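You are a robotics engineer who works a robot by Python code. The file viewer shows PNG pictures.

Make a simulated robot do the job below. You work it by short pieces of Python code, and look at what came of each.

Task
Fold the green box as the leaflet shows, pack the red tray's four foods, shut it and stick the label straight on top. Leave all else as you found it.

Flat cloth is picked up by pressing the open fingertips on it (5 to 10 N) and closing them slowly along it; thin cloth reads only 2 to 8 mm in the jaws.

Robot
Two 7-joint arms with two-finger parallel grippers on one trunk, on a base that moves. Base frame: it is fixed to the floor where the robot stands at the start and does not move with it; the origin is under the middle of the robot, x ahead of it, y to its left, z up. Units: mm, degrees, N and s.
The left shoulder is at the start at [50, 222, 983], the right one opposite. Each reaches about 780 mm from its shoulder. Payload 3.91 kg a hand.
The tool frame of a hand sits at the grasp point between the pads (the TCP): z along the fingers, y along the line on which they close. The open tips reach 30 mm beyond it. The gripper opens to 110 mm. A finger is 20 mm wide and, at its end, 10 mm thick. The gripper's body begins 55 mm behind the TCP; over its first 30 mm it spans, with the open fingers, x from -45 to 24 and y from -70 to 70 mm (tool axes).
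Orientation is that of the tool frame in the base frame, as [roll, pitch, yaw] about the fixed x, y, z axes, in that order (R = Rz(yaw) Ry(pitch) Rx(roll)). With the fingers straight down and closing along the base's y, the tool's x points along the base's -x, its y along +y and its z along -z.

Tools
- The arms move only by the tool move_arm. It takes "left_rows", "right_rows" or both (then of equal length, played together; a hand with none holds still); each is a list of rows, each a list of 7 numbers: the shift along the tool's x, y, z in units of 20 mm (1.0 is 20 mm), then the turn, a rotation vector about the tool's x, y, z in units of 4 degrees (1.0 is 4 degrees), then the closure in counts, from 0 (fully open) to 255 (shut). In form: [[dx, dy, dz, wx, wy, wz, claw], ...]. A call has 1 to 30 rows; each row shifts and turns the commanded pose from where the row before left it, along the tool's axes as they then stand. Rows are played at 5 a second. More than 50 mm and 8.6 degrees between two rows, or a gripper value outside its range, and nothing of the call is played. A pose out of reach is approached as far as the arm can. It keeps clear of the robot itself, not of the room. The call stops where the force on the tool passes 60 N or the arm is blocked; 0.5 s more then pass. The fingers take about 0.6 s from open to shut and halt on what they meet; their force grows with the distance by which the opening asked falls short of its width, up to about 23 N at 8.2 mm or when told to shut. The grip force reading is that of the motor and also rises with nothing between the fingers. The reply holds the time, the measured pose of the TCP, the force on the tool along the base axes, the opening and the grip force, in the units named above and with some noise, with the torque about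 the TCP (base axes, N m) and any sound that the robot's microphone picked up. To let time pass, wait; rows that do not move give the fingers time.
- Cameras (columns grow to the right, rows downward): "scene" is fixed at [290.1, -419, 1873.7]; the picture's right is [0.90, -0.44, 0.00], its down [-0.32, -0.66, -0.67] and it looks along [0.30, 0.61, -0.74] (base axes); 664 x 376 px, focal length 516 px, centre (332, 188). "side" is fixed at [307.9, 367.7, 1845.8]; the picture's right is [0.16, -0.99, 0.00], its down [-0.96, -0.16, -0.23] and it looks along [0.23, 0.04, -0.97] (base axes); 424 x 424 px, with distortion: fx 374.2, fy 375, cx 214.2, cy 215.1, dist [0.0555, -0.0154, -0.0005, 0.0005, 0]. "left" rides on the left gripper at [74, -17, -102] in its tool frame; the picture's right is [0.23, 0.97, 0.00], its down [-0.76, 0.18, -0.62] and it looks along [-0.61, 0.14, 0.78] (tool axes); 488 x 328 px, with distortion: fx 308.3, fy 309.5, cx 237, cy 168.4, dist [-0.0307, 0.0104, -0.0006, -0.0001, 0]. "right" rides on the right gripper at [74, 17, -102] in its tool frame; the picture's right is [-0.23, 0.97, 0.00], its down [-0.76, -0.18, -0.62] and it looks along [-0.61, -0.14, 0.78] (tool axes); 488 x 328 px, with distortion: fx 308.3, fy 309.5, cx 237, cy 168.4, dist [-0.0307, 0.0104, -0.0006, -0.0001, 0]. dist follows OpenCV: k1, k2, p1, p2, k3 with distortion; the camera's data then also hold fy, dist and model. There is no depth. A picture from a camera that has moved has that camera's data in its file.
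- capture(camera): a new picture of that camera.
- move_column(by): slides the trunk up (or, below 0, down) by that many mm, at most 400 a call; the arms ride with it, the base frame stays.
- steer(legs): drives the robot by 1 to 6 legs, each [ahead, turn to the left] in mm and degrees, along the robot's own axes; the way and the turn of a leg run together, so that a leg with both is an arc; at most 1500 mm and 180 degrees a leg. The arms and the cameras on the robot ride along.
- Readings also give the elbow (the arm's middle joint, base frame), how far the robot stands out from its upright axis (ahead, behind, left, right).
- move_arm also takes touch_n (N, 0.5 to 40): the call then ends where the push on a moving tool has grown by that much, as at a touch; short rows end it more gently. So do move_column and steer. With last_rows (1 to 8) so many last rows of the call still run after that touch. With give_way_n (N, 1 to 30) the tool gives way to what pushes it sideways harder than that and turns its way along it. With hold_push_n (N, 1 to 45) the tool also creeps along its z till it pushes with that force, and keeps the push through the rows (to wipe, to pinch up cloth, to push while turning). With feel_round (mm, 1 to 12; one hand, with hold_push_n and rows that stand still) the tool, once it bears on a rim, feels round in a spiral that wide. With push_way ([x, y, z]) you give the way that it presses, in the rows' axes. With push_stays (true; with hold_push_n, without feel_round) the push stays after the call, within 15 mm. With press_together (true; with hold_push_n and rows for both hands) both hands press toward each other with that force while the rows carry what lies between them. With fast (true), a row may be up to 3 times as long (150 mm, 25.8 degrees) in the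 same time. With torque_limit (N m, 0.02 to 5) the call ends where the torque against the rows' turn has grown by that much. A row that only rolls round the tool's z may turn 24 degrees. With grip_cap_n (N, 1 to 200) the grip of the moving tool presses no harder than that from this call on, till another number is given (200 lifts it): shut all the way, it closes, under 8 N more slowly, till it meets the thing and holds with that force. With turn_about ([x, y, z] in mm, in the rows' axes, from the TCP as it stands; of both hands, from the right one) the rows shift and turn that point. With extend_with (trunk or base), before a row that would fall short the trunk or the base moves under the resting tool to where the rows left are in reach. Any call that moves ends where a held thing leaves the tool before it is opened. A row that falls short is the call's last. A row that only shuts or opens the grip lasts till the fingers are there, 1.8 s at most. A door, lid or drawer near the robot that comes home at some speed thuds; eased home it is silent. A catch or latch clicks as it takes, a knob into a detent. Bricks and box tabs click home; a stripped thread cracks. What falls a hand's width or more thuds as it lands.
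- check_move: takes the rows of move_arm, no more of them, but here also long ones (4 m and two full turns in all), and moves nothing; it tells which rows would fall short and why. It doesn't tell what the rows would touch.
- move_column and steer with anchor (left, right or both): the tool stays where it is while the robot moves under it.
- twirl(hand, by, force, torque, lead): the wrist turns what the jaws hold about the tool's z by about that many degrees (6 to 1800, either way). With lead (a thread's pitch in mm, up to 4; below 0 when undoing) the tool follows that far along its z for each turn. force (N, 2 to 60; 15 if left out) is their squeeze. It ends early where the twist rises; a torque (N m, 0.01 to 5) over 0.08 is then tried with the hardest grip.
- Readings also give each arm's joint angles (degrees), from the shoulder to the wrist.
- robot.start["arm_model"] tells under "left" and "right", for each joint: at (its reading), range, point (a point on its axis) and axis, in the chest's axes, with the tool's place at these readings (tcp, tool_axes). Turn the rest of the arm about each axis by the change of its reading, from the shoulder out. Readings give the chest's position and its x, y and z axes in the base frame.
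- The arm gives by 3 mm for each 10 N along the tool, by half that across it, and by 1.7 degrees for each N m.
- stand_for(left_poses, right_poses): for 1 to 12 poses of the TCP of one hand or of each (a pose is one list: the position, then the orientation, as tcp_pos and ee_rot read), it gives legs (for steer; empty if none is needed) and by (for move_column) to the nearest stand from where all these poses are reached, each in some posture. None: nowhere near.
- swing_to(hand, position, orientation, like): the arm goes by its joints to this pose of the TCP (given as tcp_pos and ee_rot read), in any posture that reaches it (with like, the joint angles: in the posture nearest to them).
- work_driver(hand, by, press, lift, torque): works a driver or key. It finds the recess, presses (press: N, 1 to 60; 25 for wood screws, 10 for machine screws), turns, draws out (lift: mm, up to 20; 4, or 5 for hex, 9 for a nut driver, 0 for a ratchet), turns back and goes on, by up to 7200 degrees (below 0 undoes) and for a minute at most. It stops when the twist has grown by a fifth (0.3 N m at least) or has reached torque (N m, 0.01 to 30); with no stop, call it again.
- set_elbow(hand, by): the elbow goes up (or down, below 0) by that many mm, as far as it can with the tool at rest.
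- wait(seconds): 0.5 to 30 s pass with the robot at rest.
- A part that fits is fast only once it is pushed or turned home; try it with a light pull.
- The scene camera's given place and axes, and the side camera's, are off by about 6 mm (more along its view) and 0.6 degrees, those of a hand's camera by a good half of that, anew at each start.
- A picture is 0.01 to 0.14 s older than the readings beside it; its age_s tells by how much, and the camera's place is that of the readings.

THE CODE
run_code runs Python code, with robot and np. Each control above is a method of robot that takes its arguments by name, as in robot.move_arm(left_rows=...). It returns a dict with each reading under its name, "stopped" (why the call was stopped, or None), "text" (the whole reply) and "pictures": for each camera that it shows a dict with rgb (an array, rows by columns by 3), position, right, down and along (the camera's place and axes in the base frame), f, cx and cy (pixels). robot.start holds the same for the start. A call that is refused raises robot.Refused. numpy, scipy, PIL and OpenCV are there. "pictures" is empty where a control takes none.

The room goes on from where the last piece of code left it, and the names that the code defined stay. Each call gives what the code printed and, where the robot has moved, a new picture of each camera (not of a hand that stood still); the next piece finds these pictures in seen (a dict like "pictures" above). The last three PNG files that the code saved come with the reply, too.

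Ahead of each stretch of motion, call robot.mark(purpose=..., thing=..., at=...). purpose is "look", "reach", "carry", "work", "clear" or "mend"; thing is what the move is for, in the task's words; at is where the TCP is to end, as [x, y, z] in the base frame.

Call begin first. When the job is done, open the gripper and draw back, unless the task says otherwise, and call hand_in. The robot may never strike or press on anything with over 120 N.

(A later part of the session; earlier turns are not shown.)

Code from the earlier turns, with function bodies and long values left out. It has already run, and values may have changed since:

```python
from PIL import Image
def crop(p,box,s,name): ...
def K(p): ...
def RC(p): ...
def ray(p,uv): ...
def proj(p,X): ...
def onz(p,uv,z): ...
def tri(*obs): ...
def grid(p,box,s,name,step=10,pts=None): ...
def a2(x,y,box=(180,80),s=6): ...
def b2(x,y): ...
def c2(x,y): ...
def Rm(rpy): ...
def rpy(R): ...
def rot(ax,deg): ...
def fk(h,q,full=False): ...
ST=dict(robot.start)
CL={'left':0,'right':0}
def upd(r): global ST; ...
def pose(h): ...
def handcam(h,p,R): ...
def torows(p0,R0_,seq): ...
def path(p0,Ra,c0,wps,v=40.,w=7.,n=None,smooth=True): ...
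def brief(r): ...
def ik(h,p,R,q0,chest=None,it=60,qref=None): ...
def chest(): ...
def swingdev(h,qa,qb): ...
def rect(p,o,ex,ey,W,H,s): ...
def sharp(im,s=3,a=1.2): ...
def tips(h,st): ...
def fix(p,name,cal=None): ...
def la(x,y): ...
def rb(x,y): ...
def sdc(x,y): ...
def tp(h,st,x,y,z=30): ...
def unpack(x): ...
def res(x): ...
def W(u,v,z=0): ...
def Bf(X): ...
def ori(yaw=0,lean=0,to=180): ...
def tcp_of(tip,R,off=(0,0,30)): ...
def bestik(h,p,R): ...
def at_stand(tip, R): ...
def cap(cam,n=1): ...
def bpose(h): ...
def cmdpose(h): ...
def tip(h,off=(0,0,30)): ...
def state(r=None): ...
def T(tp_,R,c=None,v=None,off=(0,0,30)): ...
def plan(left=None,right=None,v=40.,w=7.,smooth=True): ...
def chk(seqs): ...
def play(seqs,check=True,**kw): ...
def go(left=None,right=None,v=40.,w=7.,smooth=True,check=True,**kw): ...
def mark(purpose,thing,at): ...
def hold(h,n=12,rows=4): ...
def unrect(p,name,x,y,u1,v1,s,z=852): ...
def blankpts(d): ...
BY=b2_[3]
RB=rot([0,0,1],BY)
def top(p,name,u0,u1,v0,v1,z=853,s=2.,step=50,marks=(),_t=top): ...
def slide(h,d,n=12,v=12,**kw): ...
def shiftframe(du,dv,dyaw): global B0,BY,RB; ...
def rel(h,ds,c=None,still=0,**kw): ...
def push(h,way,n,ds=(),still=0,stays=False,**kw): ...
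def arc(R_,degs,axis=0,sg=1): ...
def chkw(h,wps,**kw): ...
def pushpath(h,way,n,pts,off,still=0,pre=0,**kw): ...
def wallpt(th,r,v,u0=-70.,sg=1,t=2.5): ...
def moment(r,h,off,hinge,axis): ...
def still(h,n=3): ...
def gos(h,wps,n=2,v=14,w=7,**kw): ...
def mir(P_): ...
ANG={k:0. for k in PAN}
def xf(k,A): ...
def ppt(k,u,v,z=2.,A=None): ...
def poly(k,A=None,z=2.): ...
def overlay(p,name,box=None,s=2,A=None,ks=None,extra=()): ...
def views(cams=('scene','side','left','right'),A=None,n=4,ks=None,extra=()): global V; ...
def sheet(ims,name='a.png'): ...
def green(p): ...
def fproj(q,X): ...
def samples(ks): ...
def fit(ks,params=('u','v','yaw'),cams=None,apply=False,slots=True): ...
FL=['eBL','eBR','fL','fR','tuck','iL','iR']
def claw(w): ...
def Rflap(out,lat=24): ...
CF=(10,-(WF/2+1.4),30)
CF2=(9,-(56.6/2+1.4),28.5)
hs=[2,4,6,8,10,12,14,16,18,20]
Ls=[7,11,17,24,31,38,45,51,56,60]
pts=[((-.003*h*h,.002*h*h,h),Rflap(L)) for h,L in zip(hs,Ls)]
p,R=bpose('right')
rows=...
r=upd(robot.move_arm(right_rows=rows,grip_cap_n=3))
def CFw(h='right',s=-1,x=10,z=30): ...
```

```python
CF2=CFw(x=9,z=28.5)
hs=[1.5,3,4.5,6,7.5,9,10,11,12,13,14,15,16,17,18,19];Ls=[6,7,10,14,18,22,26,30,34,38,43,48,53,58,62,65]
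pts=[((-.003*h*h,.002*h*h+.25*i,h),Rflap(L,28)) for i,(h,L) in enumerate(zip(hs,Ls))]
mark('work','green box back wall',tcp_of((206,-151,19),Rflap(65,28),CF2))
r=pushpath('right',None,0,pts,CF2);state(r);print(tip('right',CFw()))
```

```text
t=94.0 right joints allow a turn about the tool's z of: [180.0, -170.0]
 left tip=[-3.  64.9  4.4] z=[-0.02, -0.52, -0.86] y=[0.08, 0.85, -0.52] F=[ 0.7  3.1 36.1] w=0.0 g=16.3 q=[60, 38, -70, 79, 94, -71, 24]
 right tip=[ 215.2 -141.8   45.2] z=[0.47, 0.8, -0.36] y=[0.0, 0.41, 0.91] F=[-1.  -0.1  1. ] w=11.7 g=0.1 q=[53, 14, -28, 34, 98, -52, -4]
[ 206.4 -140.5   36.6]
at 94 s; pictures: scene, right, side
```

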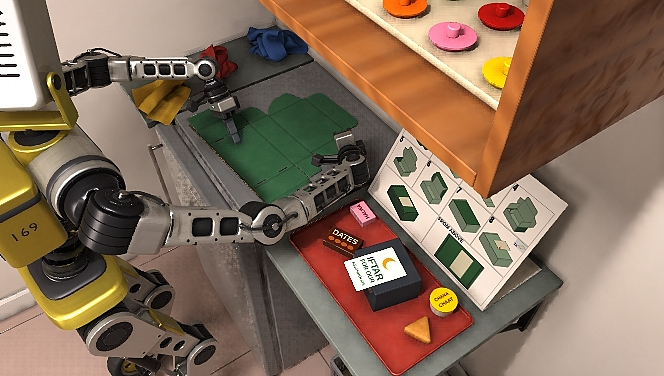

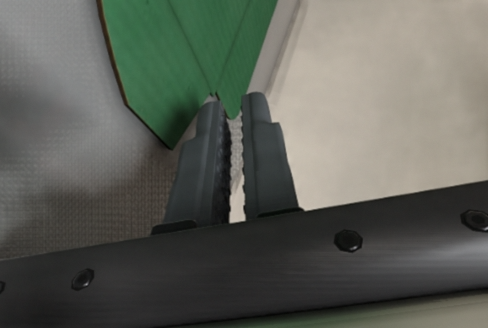

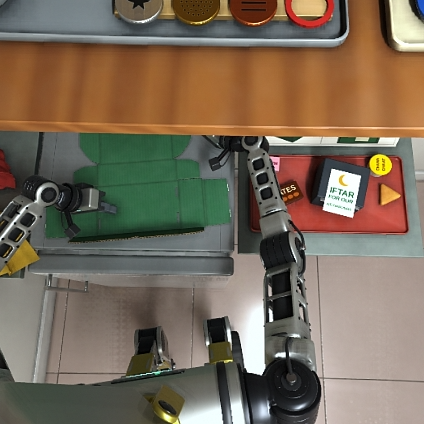

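```python
V={c:cap(c,4) for c in('scene','side')};fit(FL,apply=True)
def stick(az,L,up=True):
    """fingers point toward azimuth az, L degrees off straight down; camera on the upper side"""
    return ori(az-180 if up else az,L,az+180)
Rp=ori(-90)
print(stick(65,63).round(2))
mark('reach','green box front wall',tcp_of((-78,38,22),Rp))
s=plan(left=[T((-8,66,35),ori(-5,26,90),255),T((-60,48,88),ori(-65,8,90),claw(60)),T((-84,38,80),Rp,claw(62),v=20),T((-80,38,22),Rp,claw(62),v=22)],
       right=[T((190,-165,62),Rflap(60,27),255),T((160,-180,55),stick(65,63),255),T((150,-185,24),stick(65,63),255,v=15)],w=8)
print(len(s['left']),chk(s))
```

```text
fit {'u': np.float64(1.1), 'v': np.float64(0.1), 'yaw': np.float64(0.8)} 180
[[ 0.2  0.9  0.4]
 [ 0.4 -0.4  0.8]
 [ 0.9 -0.  -0.5]]
16 every row is in reach
at 94 s; pictures: scene, right, side
```

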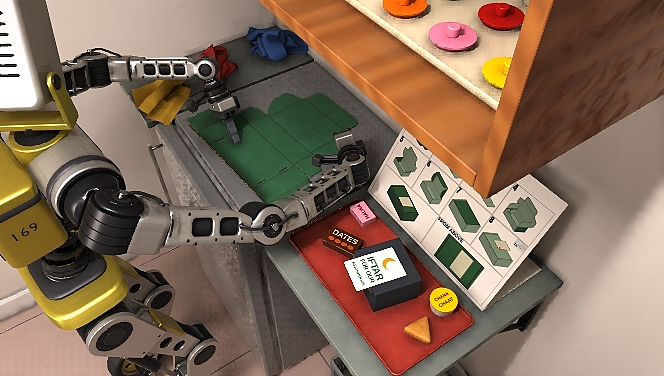

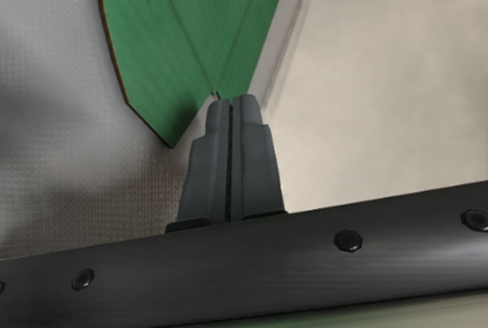

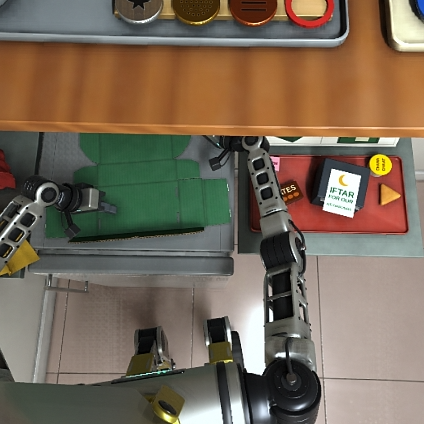

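```python
r=play(s,check=False,grip_cap_n=200);state(r)
```

```text
t=98.9 left joints allow a turn about the tool's z of: [150.0, -210.0] | right joints allow a turn about the tool's z of: [70.0, -270.0]
 left tip=[-83.7  43.1   9.1] z=[-0.03, 0.02, -1.0] y=[1.0, -0.01, -0.03] F=[ 0.1 -0.2  0.3] w=62.0 g=0.2 q=[71, 31, -86, 102, 74, -89, -23]
 right tip=[ 149.2 -183.5   24.9] z=[0.37, 0.81, -0.46] y=[0.91, -0.42, 0.0] F=[-0.7 -0.  -0.2] w=0.2 g=0.0 q=[44, 28, -36, 56, 101, -56, 106]
at 99 s; pictures: scene, right, left, side
```

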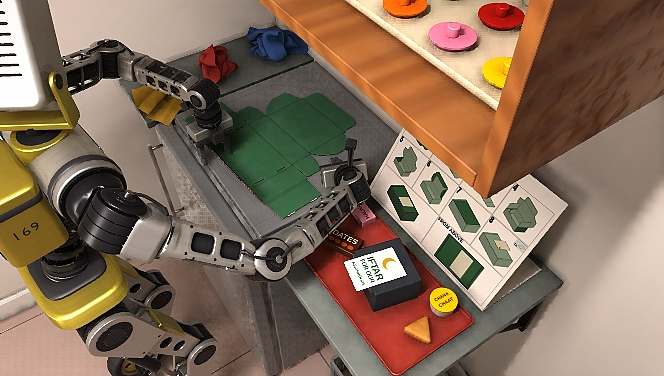

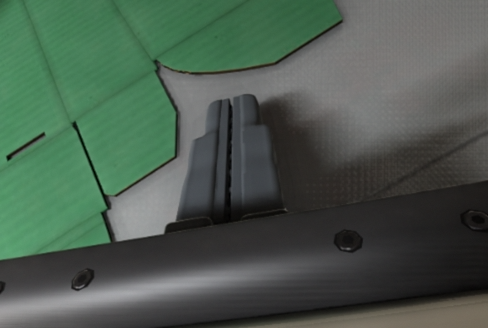

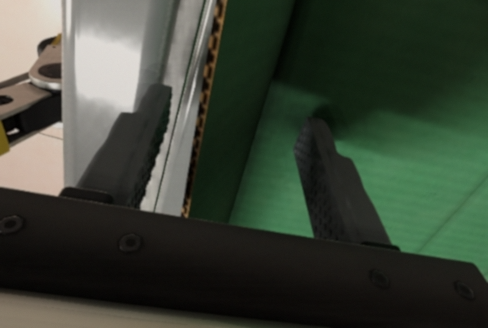

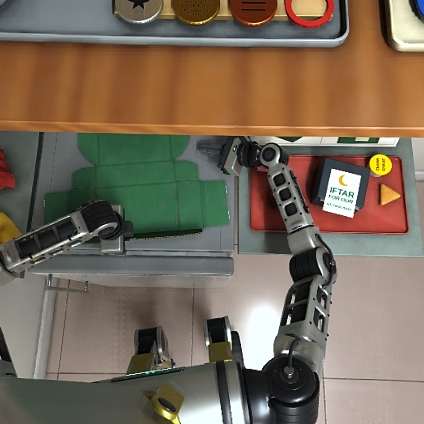

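```python
def cmdpose(h):
    p,R=bpose(h);F=RB.T@np.array(ST[h+'_wrist_force'])
    if np.linalg.norm(F)>2.5: p=p-F*.55
    return p,R
mark('carry','green box',tcp_of((-74,43,138),Rp))
p,R=bpose('left')
rows=[[*map(float,R.T@np.array(d)/20),0,0,0,c] for d,c in[((4,0,4),180),((4,0,3),235),((1,0,0),255),((0,0,.2),255)]]
r=upd(robot.move_arm(left_rows=rows));CL['left']=255;state(r)
r=gos('left',[T((-74,43,138),Rp)],v=18,n=1);state(r)
V={c:cap(c,3) for c in('scene','side','right')}
sheet([Image.fromarray(V['scene']['rgb']).crop((170,40,400,240)).resize((736,640),Image.BICUBIC),Image.fromarray(V['right']['rgb']).resize((732,492),Image.BICUBIC)])
```

```text
t=100.4 left joints allow a turn about the tool's z of: [150.0, -210.0]
 left tip=[-75.7  42.6  18.4] z=[-0.03, 0.02, -1.0] y=[1.0, -0.01, -0.03] F=[-1.1 -0.8  3.3] w=2.9 g=23.1 q=[72, 30, -86, 100, 75, -90, -24]
 right tip=[ 149.  -183.8   24.7] z=[0.37, 0.81, -0.46] y=[0.91, -0.42, 0.0] F=[-0.1 -0.8  0.2] w=0.2 g=0.0 q=[44, 28, -36, 55, 101, -56, 106]
t=102.2 left joints allow a turn about the tool's z of: [150.0, -190.0]
 left tip=[-75.5  43.7 139.8] z=[0.0, 0.0, -1.0] y=[1.0, 0.0, 0.0] F=[-0.7 -0.6 -0.4] w=2.9 g=22.8 q=[83, 32, -77, 105, 87, -100, -21]
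 right tip=[ 149.2 -183.8   24.5] z=[0.37, 0.81, -0.46] y=[0.91, -0.42, 0.0] F=[-0.7 -0.3 -0.1] w=0.2 g=0.2 q=[44, 28, -36, 55, 101, -56, 106]
at 102 s; pictures: scene, left, side, a.png
```

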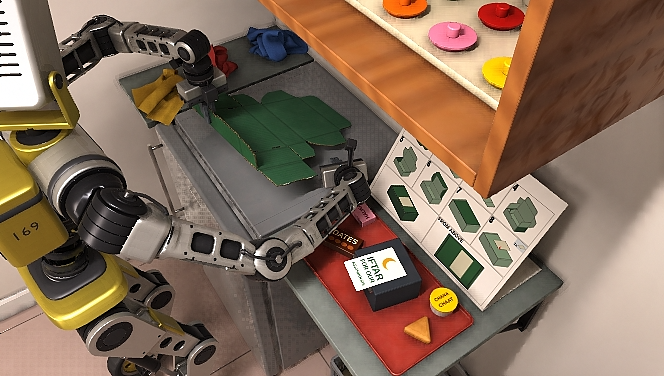

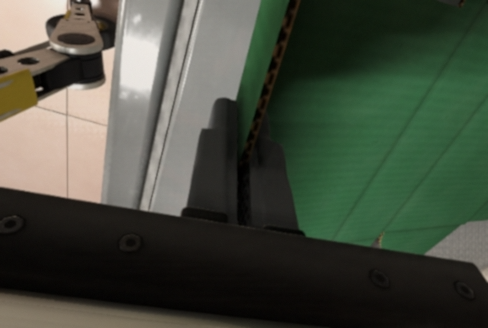

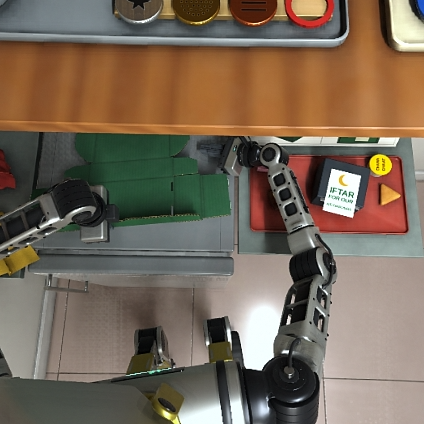

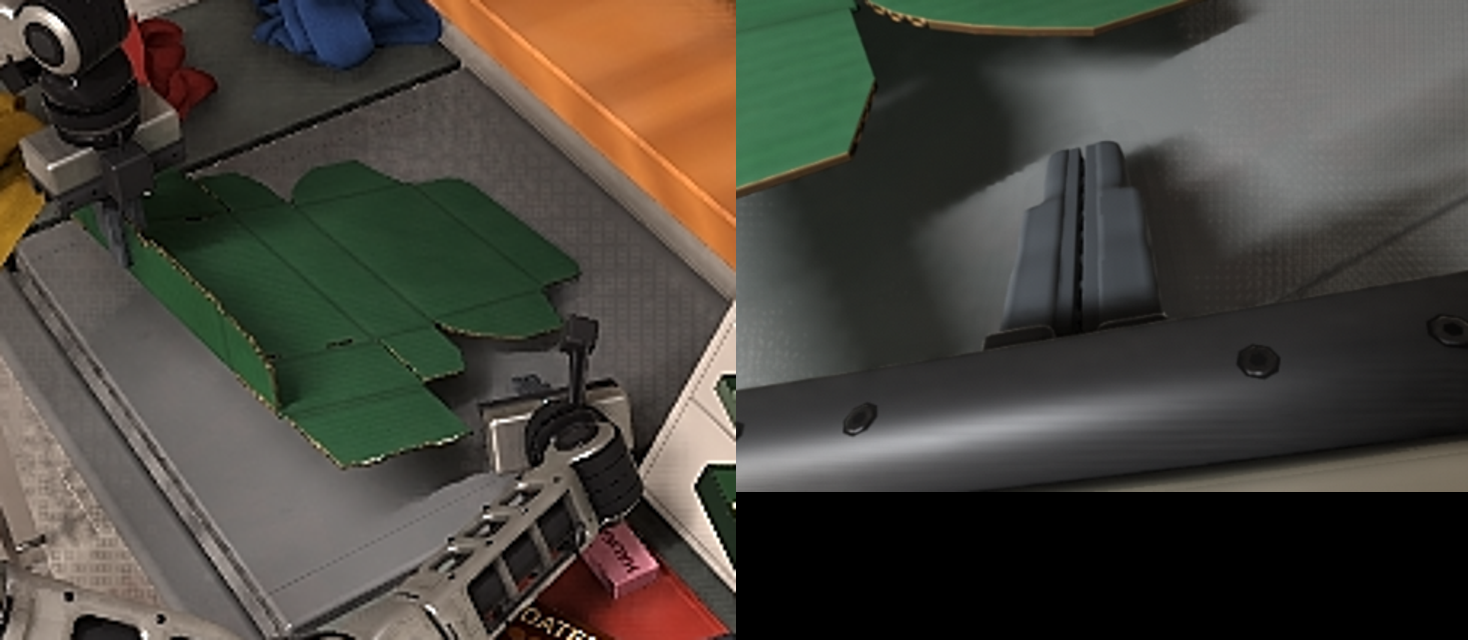

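```python
def tri2(**o): 
    X,e=tri(*[(fix(V[c],c),uv) for c,uv in o.items()]);return Bf(X).round(1),e
print(tri2(right=(238.8,20.2),scene=(330.5,144.8)),tri2(right=(76.2,102.2),scene=(313.6,155.1)))
```

```text
(array([ 179.9, -137.6,   29. ]), [0.2, 0.2]) (array([  97.7, -167.7,   64.2]), [0.6, 0.6])
at 102 s; pictures: none, as the robot has not moved
```

```python
RS=stick(82,60)
mark('reach','green box back wall',tcp_of((134,-110,16),RS))
s=plan(left=[T((-99,43,142),Rp)],right=[T((130,-170,19),RS),T((134,-110,16),RS)],v=15)
r=play(s);state(r)
V={c:cap(c,3) for c in('scene','side','right')}
sheet([Image.fromarray(V['scene']['rgb']).crop((170,40,400,240)).resize((736,640),Image.BICUBIC),Image.fromarray(V['right']['rgb']).resize((732,492),Image.BICUBIC)])
```

```text
t=104.0 left joints allow a turn about the tool's z of: [150.0, -190.0] | right joints allow a turn about the tool's z of: [80.0, -260.0]
 left tip=[-98.2  42.  139.8] z=[0.0, -0.0, -1.0] y=[1.0, 0.01, 0.0] F=[ 0.8 -0.2 -0.7] w=2.9 g=23.3 q=[83, 33, -77, 111, 87, -101, -16]
 right tip=[ 135.4 -112.1   16.2] z=[0.12, 0.86, -0.5] y=[0.99, -0.14, -0.0] F=[-1.6 -0.4  0.9] w=0.1 g=0.0 q=[55, 15, -39, 35, 100, -69, 93]
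at 104 s; pictures: scene, right, left, side, a.png
```

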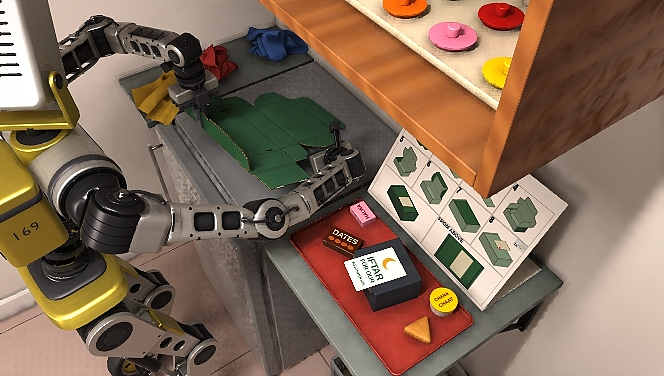

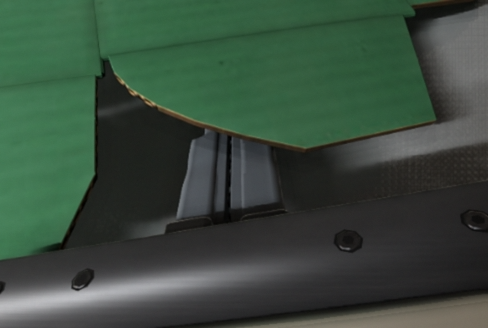

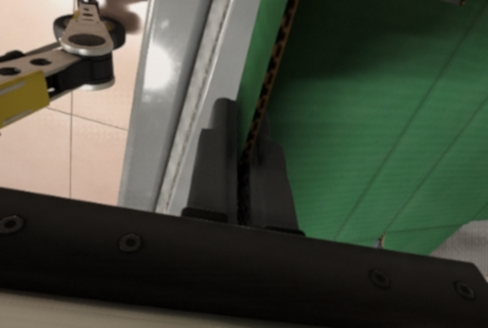

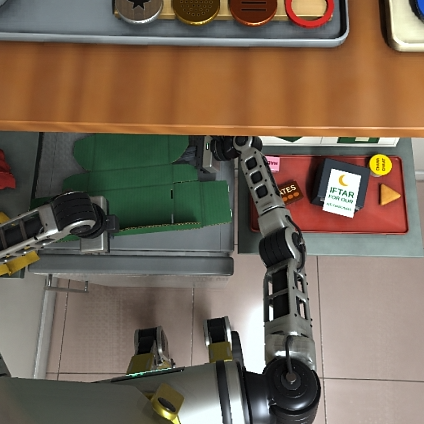

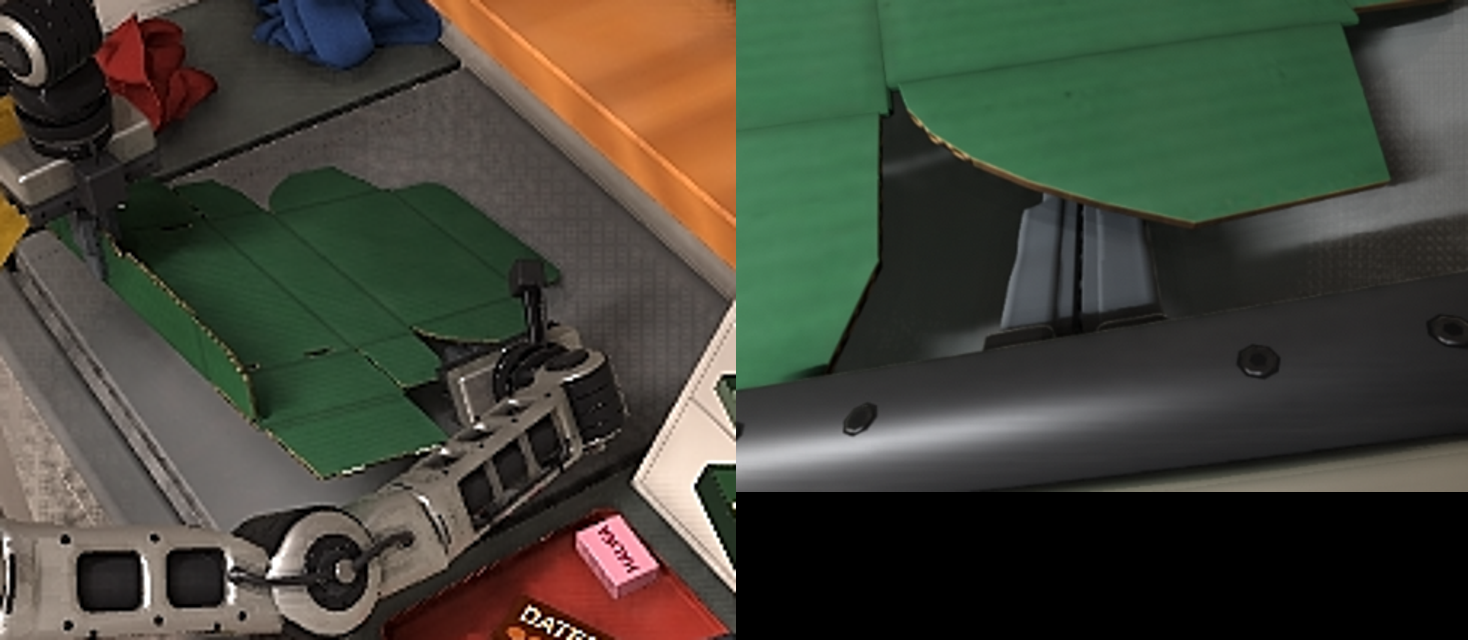

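```python
mark('carry','green box',tcp_of((-98,42,21),Rp))
s=plan(left=[T((-98,42,40),Rp),T((-98,42,21),Rp,v=9)],right=[T((146,-115,17),RS)],v=20)
r=play(s);state(r)
views(cams=('scene','side','right','left'),A={'front':90},ks=['base'])
```

```text
t=106.0 left joints allow a turn about the tool's z of: [150.0, -200.0] | right joints allow a turn about the tool's z of: [80.0, -260.0]
 left tip=[-97.8  41.4  20.8] z=[0.0, -0.0, -1.0] y=[1.0, -0.01, 0.0] F=[-1.2  1.3  1. ] w=2.9 g=22.9 q=[71, 33, -86, 108, 73, -89, -20]
 right tip=[ 146.6 -114.1   18.4] z=[0.12, 0.86, -0.5] y=[0.99, -0.14, -0.0] F=[-1.2  0.1 -0.5] w=0.1 g=0.0 q=[59, 12, -38, 25, 101, -71, 88]
at 106 s; pictures: scene, right, left, side, a.png
```

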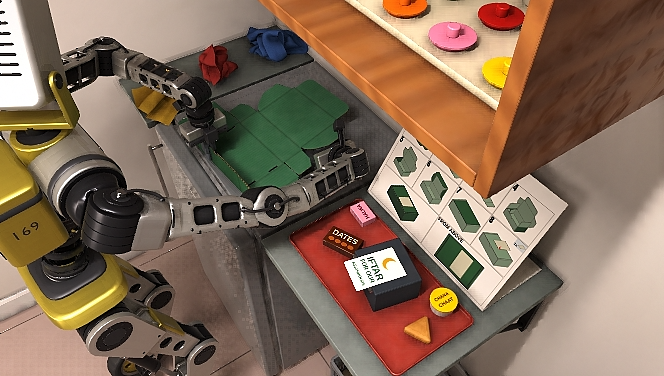

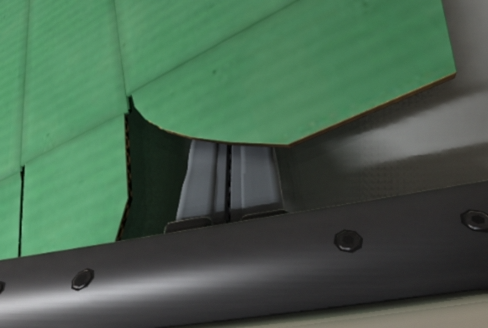

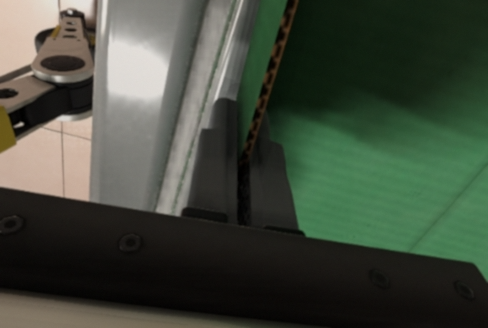

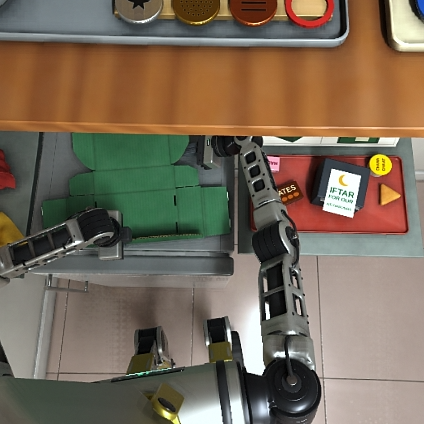

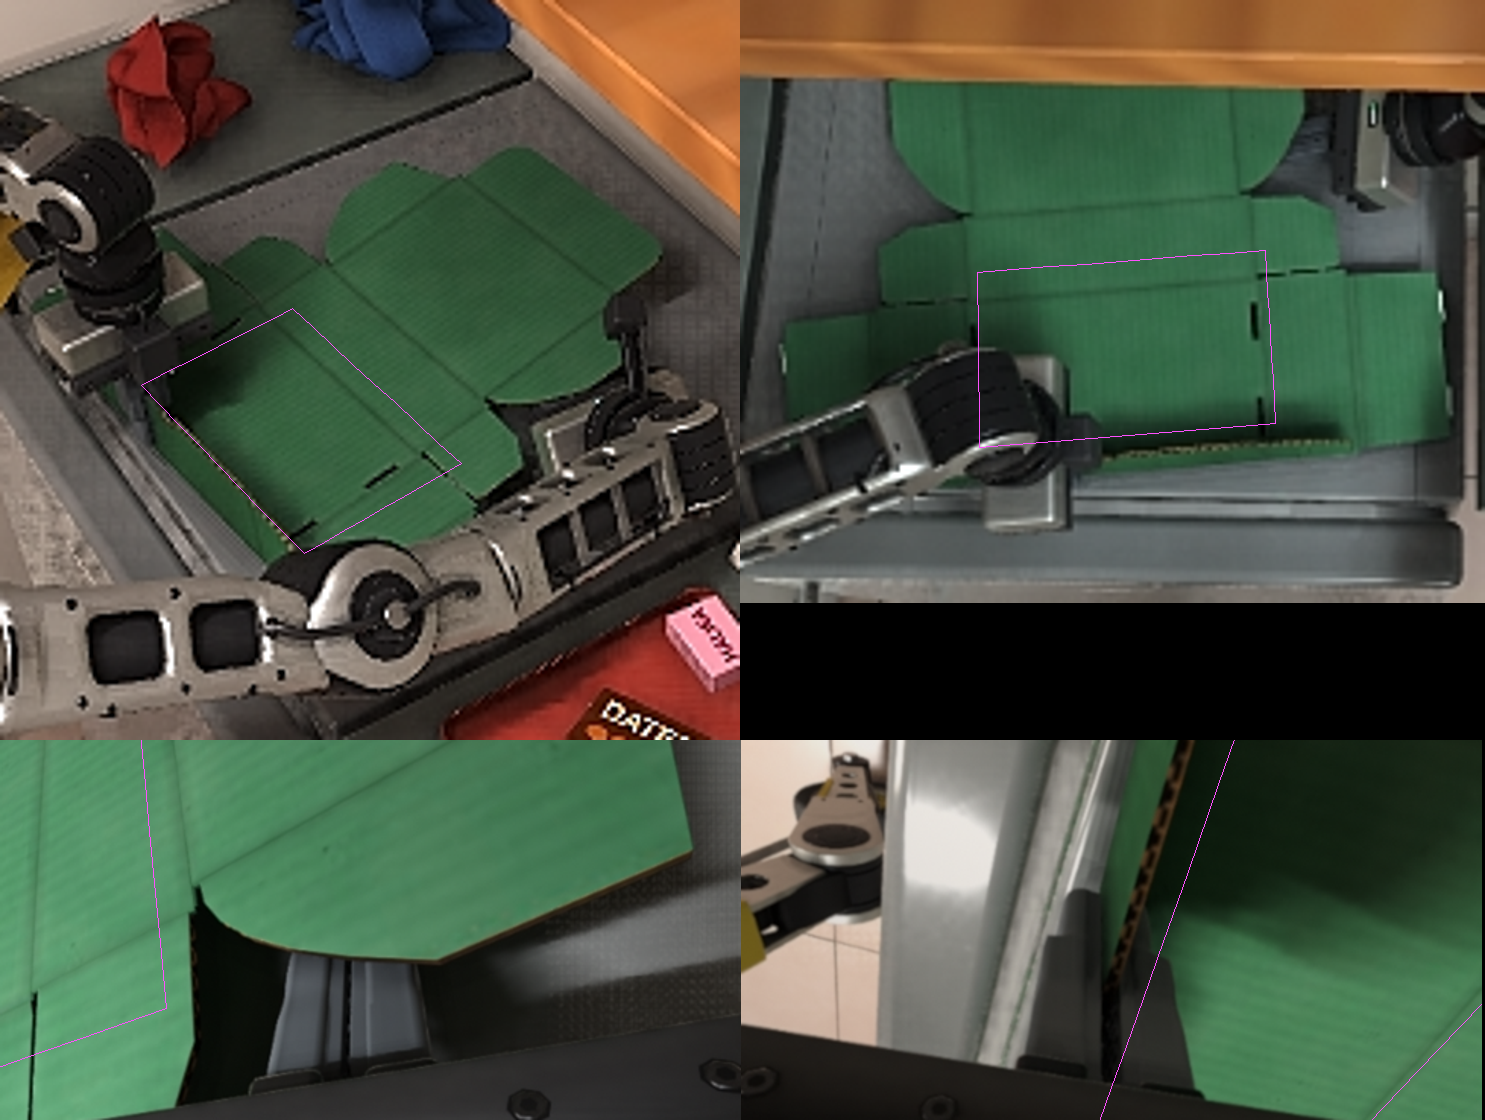

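```python
mark('work','green box',tcp_of((-88,42,2),Rp))
p,R=bpose('left')
rows=[[*map(float,R.T@np.array(d)/20),0,0,0,c] for d,c in[((2,0,1),170),((4,0,1),80),((4,0,0),claw(100))]]
r=upd(robot.move_arm(left_rows=rows));CL['left']=claw(100)
r=push('left',(0,0,-1),30,[(0,0,-4),(0,0,-3)],still=5,stays=True);state(r)
V={c:cap(c,4) for c in('scene','side','right','left')}
shiftframe(-26,2,0);ANG['back']=14
fit(['iL','iR','sL','sR'],apply=True);fit(['eBL','eBR','fL','fR','tuck'],params=('back','lid'),apply=True)
views()
```

```text
t=108.5 left joints allow a turn about the tool's z of: [150.0, -210.0]
 left tip=[-85.9  40.4  -2.1] z=[0.05, 0.0, -1.0] y=[1.0, -0.01, 0.05] F=[-6.4  5.2 27.7] w=99.0 g=0.0 q=[69, 32, -87, 105, 68, -86, -21]
 right tip=[ 144.5 -113.2   17.7] z=[0.12, 0.86, -0.5] y=[0.99, -0.14, 0.0] F=[ 0.1 -0.1 -3.8] w=0.3 g=0.3 q=[59, 12, -38, 25, 101, -70, 88]
fit {'u': np.float64(-1.2), 'v': np.float64(3.9), 'yaw': np.float64(-0.3)} 47
fit {'back': np.float64(6.2), 'lid': np.float64(-1.1)} 65
at 109 s; pictures: scene, left, side, a.png
```

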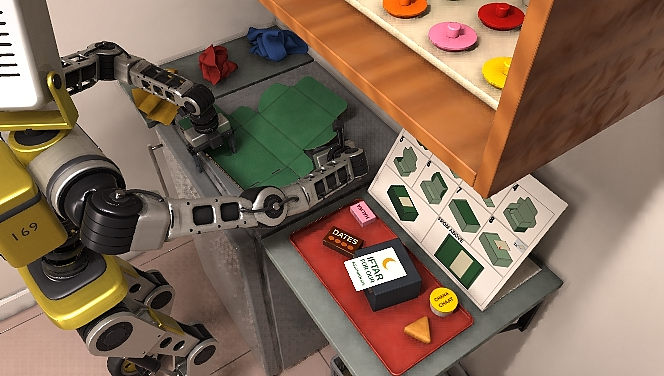

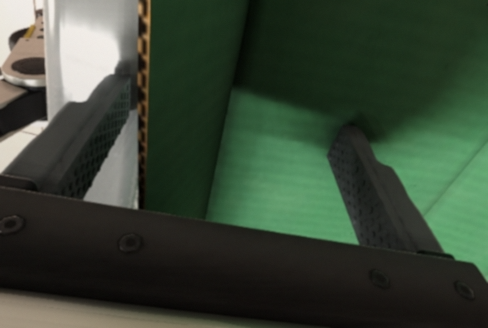

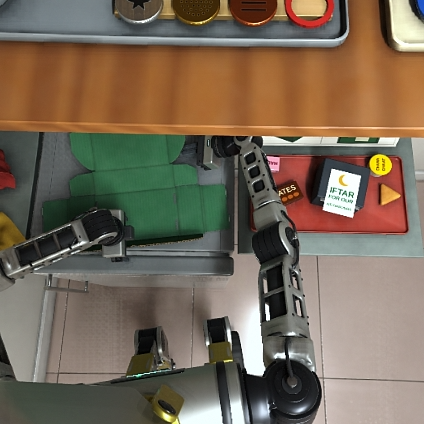

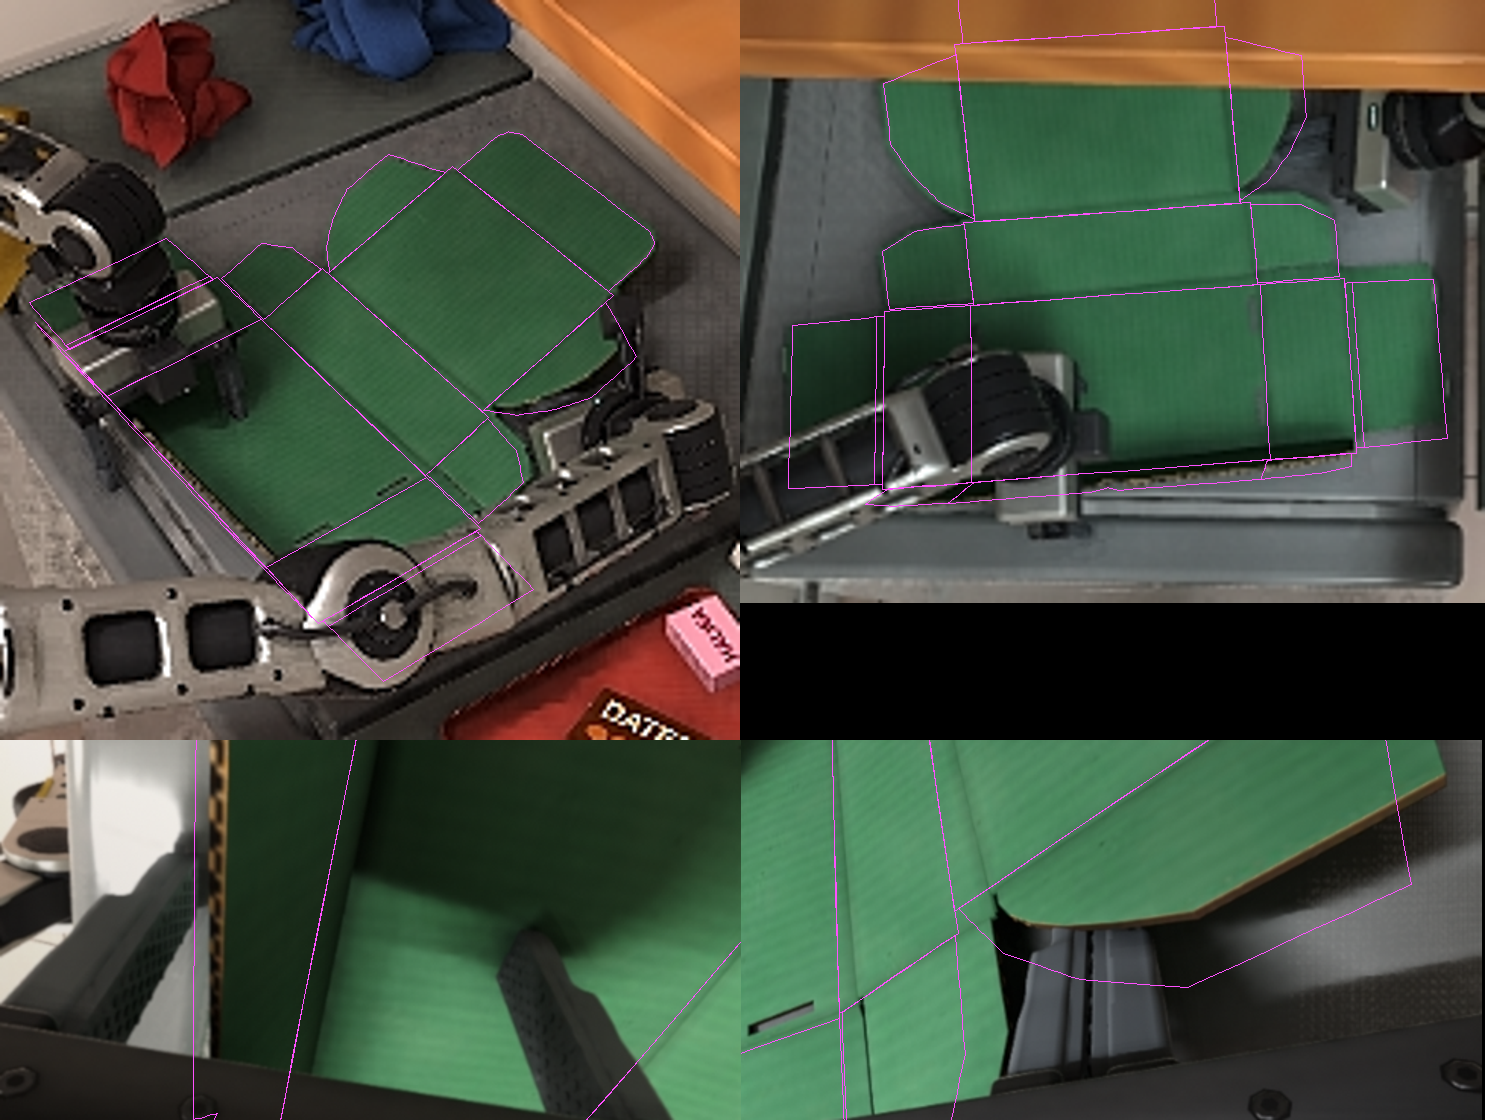

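```python
shiftframe(6,0,1.5);ANG['fR']=20;ANG['back']=18;ANG['lid']=0
fit(['iL','iR','sL','sR','eBL','eBR','fL','tuck','fR'],params=('u','v','yaw','back','lid','fR'),apply=True)
views();state();print(ANG)
```

```text
fit {'u': np.float64(0.1), 'v': np.float64(0.2), 'yaw': np.float64(0.2), 'back': np.float64(-3.7), 'lid': np.float64(4.1), 'fR': np.float64(2.5)} 208
 left tip=[-64.   35.9  -2.1] z=[0.05, 0.0, -1.0] y=[1.0, -0.03, 0.05] F=[-6.2  5.3 27.7] w=99.0 g=0.0 q=[69, 32, -87, 105, 68, -86, -21]
 right tip=[ 162.7 -123.2   17.7] z=[0.14, 0.85, -0.5] y=[0.99, -0.16, 0.0] F=[ 0.1 -0.1 -3.8] w=0.3 g=0.3 q=[59, 12, -38, 25, 101, -70, 88]
{'base': 0.0, 'front': 68, 'back': np.float64(14.295245568019833), 'eFL': 0.0, 'eFR': 0.0, 'eBL': 0.0, 'eBR': 0.0, 'lid': np.float64(4.108633656586425), 'tuck': 0.0, 'fL': 0.0, 'fR': np.float64(22.544920663592045), 'sL': 0.0, 'pL': 0.0, 'iL': 0.0, 'sR': 0.0, 'pR': 0.0, 'iR': 0.0}
at 109 s; pictures: a.png
```

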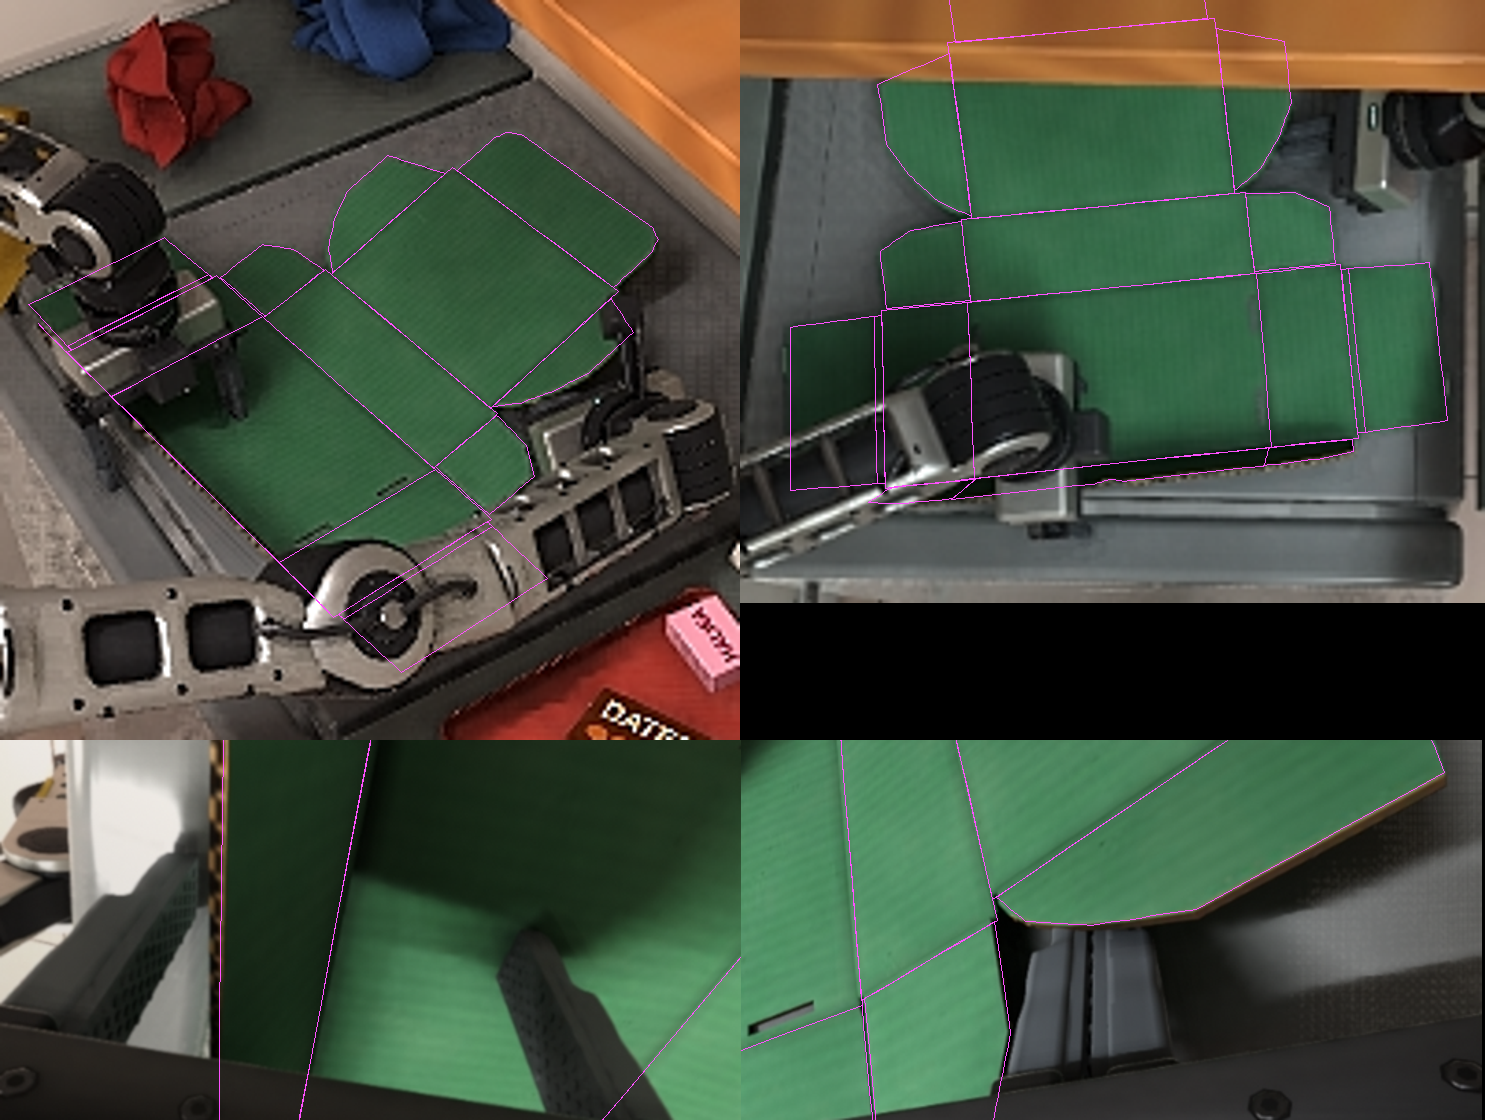

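```python
def backpt(th,r=106,v=-108): a=np.radians(th);return np.array([70+r*np.cos(a),v,2+r*np.sin(a)])
mark('work','green box back wall',tcp_of(backpt(90),stick(90,66)))
wp=[T(backpt(16,99,-114),stick(80,60)),T(backpt(28,104,-108),stick(80,60))]+[T(backpt(t),stick(a,L)) for t,a,L in[(43,83,62),(58,86,64),(74,89,66),(90,92,66)]]
r=gos('right',wp,v=14,n=3);state(r)
ANG.update(back=92,lid=5,fR=15)
V={c:cap(c,4) for c in('scene','side','right','left')}
fit(['iL','iR','sL','sR','eBL','eBR','fL','tuck','fR'],params=('u','v','yaw','back','lid','fR'),apply=True);views()
```

```text
t=111.4 right joints allow a turn about the tool's z of: [70.0, -280.0]
 left tip=[-59.2  37.   -1.5] z=[0.06, 0.0, -1.0] y=[1.0, -0.02, 0.06] F=[ 1.4  5.4 29. ] w=100.4 g=1.1 q=[69, 32, -87, 105, 68, -85, -20]
 right tip=[  70.7 -108.5  107.4] z=[-0.03, 0.91, -0.41] y=[1.0, 0.03, 0.0] F=[ 2.4 -0.8 -2.1] w=0.1 g=0.1 q=[48, 27, -38, 69, 107, -75, 107]
fit {'u': np.float64(-4.7), 'v': np.float64(2.5), 'yaw': np.float64(4.1), 'back': np.float64(-4.7), 'lid': np.float64(11.5), 'fR': np.float64(-0.2)} 83
at 111 s; pictures: scene, right, left, side, a.png
```

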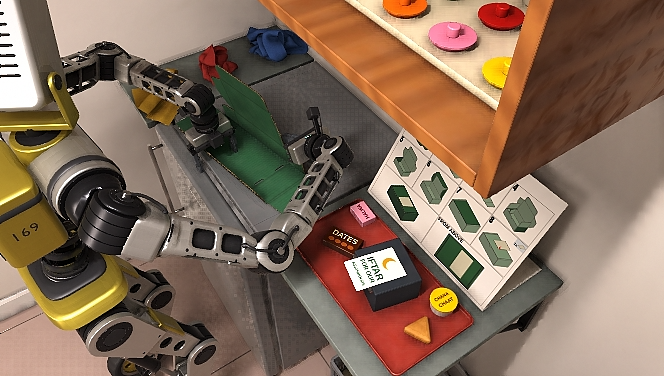

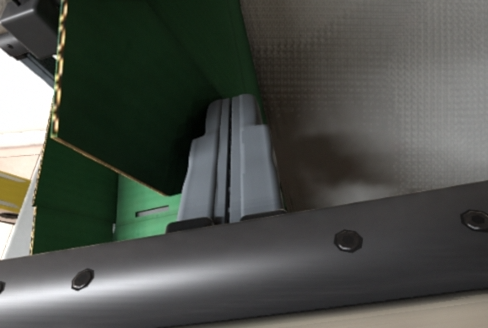

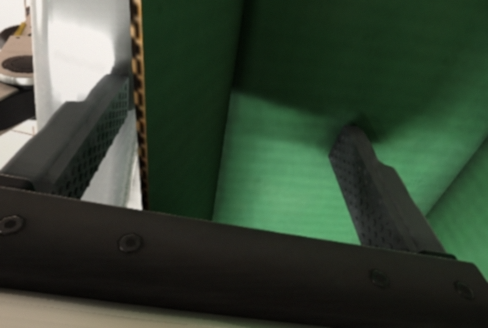

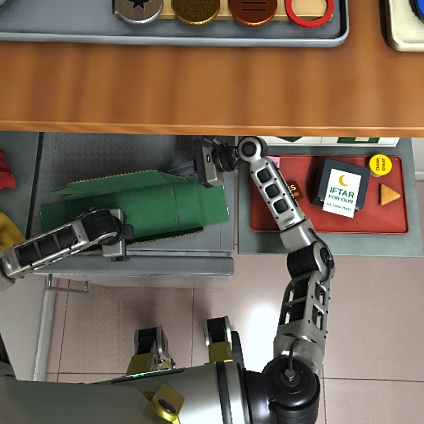

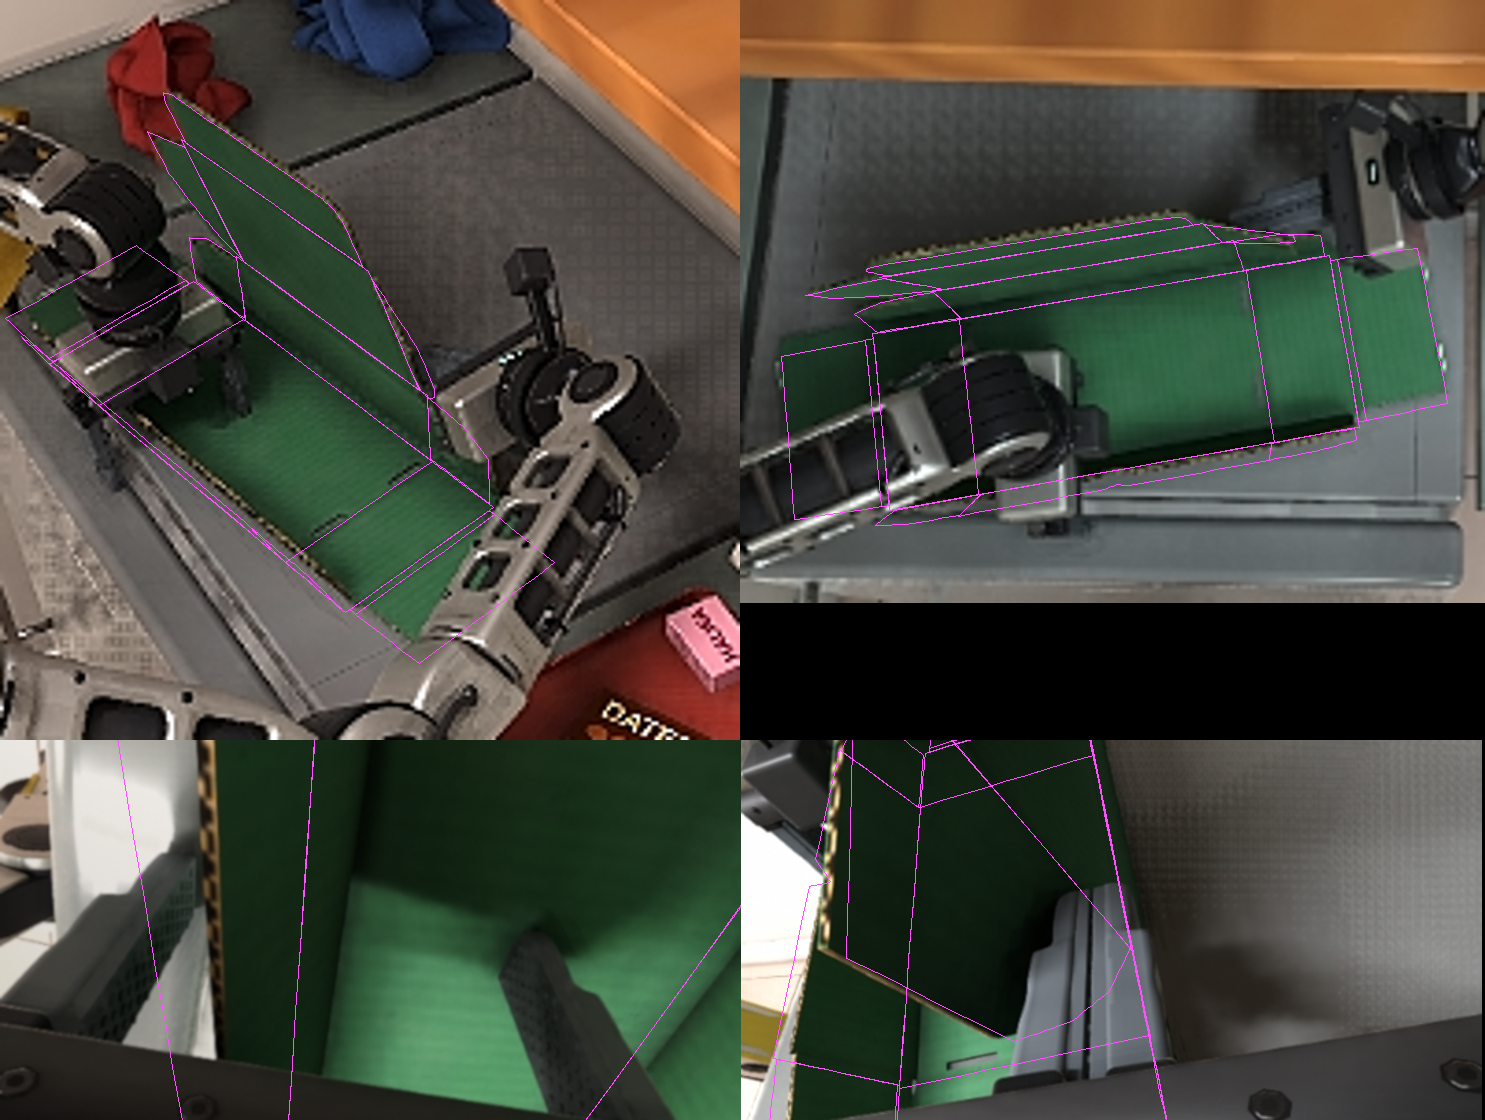

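```python
shiftframe(5,-2,-2.)
fit(['iL','iR','sR'],cams=['side','scene'],apply=True)
fit(['eBL','fL','tuck'],params=('back','lid'),apply=True)
views();state();print(BY-8)
```

```text
fit {'u': np.float64(1.2), 'v': np.float64(1.9), 'yaw': np.float64(-0.0)} 43
fit {'back': np.float64(14.4), 'lid': np.float64(-17.5)} 36
 left tip=[-59.5  36.5  -1.5] z=[0.06, -0.0, -1.0] y=[1.0, -0.05, 0.06] F=[ 1.6  5.4 29. ] w=100.4 g=1.1 q=[69, 32, -87, 105, 68, -85, -20]
 right tip=[  65.  -113.8  107.4] z=[0.01, 0.91, -0.41] y=[1.0, -0.0, 0.0] F=[ 2.3 -0.9 -2.1] w=0.1 g=0.1 q=[48, 27, -38, 69, 107, -75, 107]
9.30021617445992
at 111 s; pictures: a.png
```

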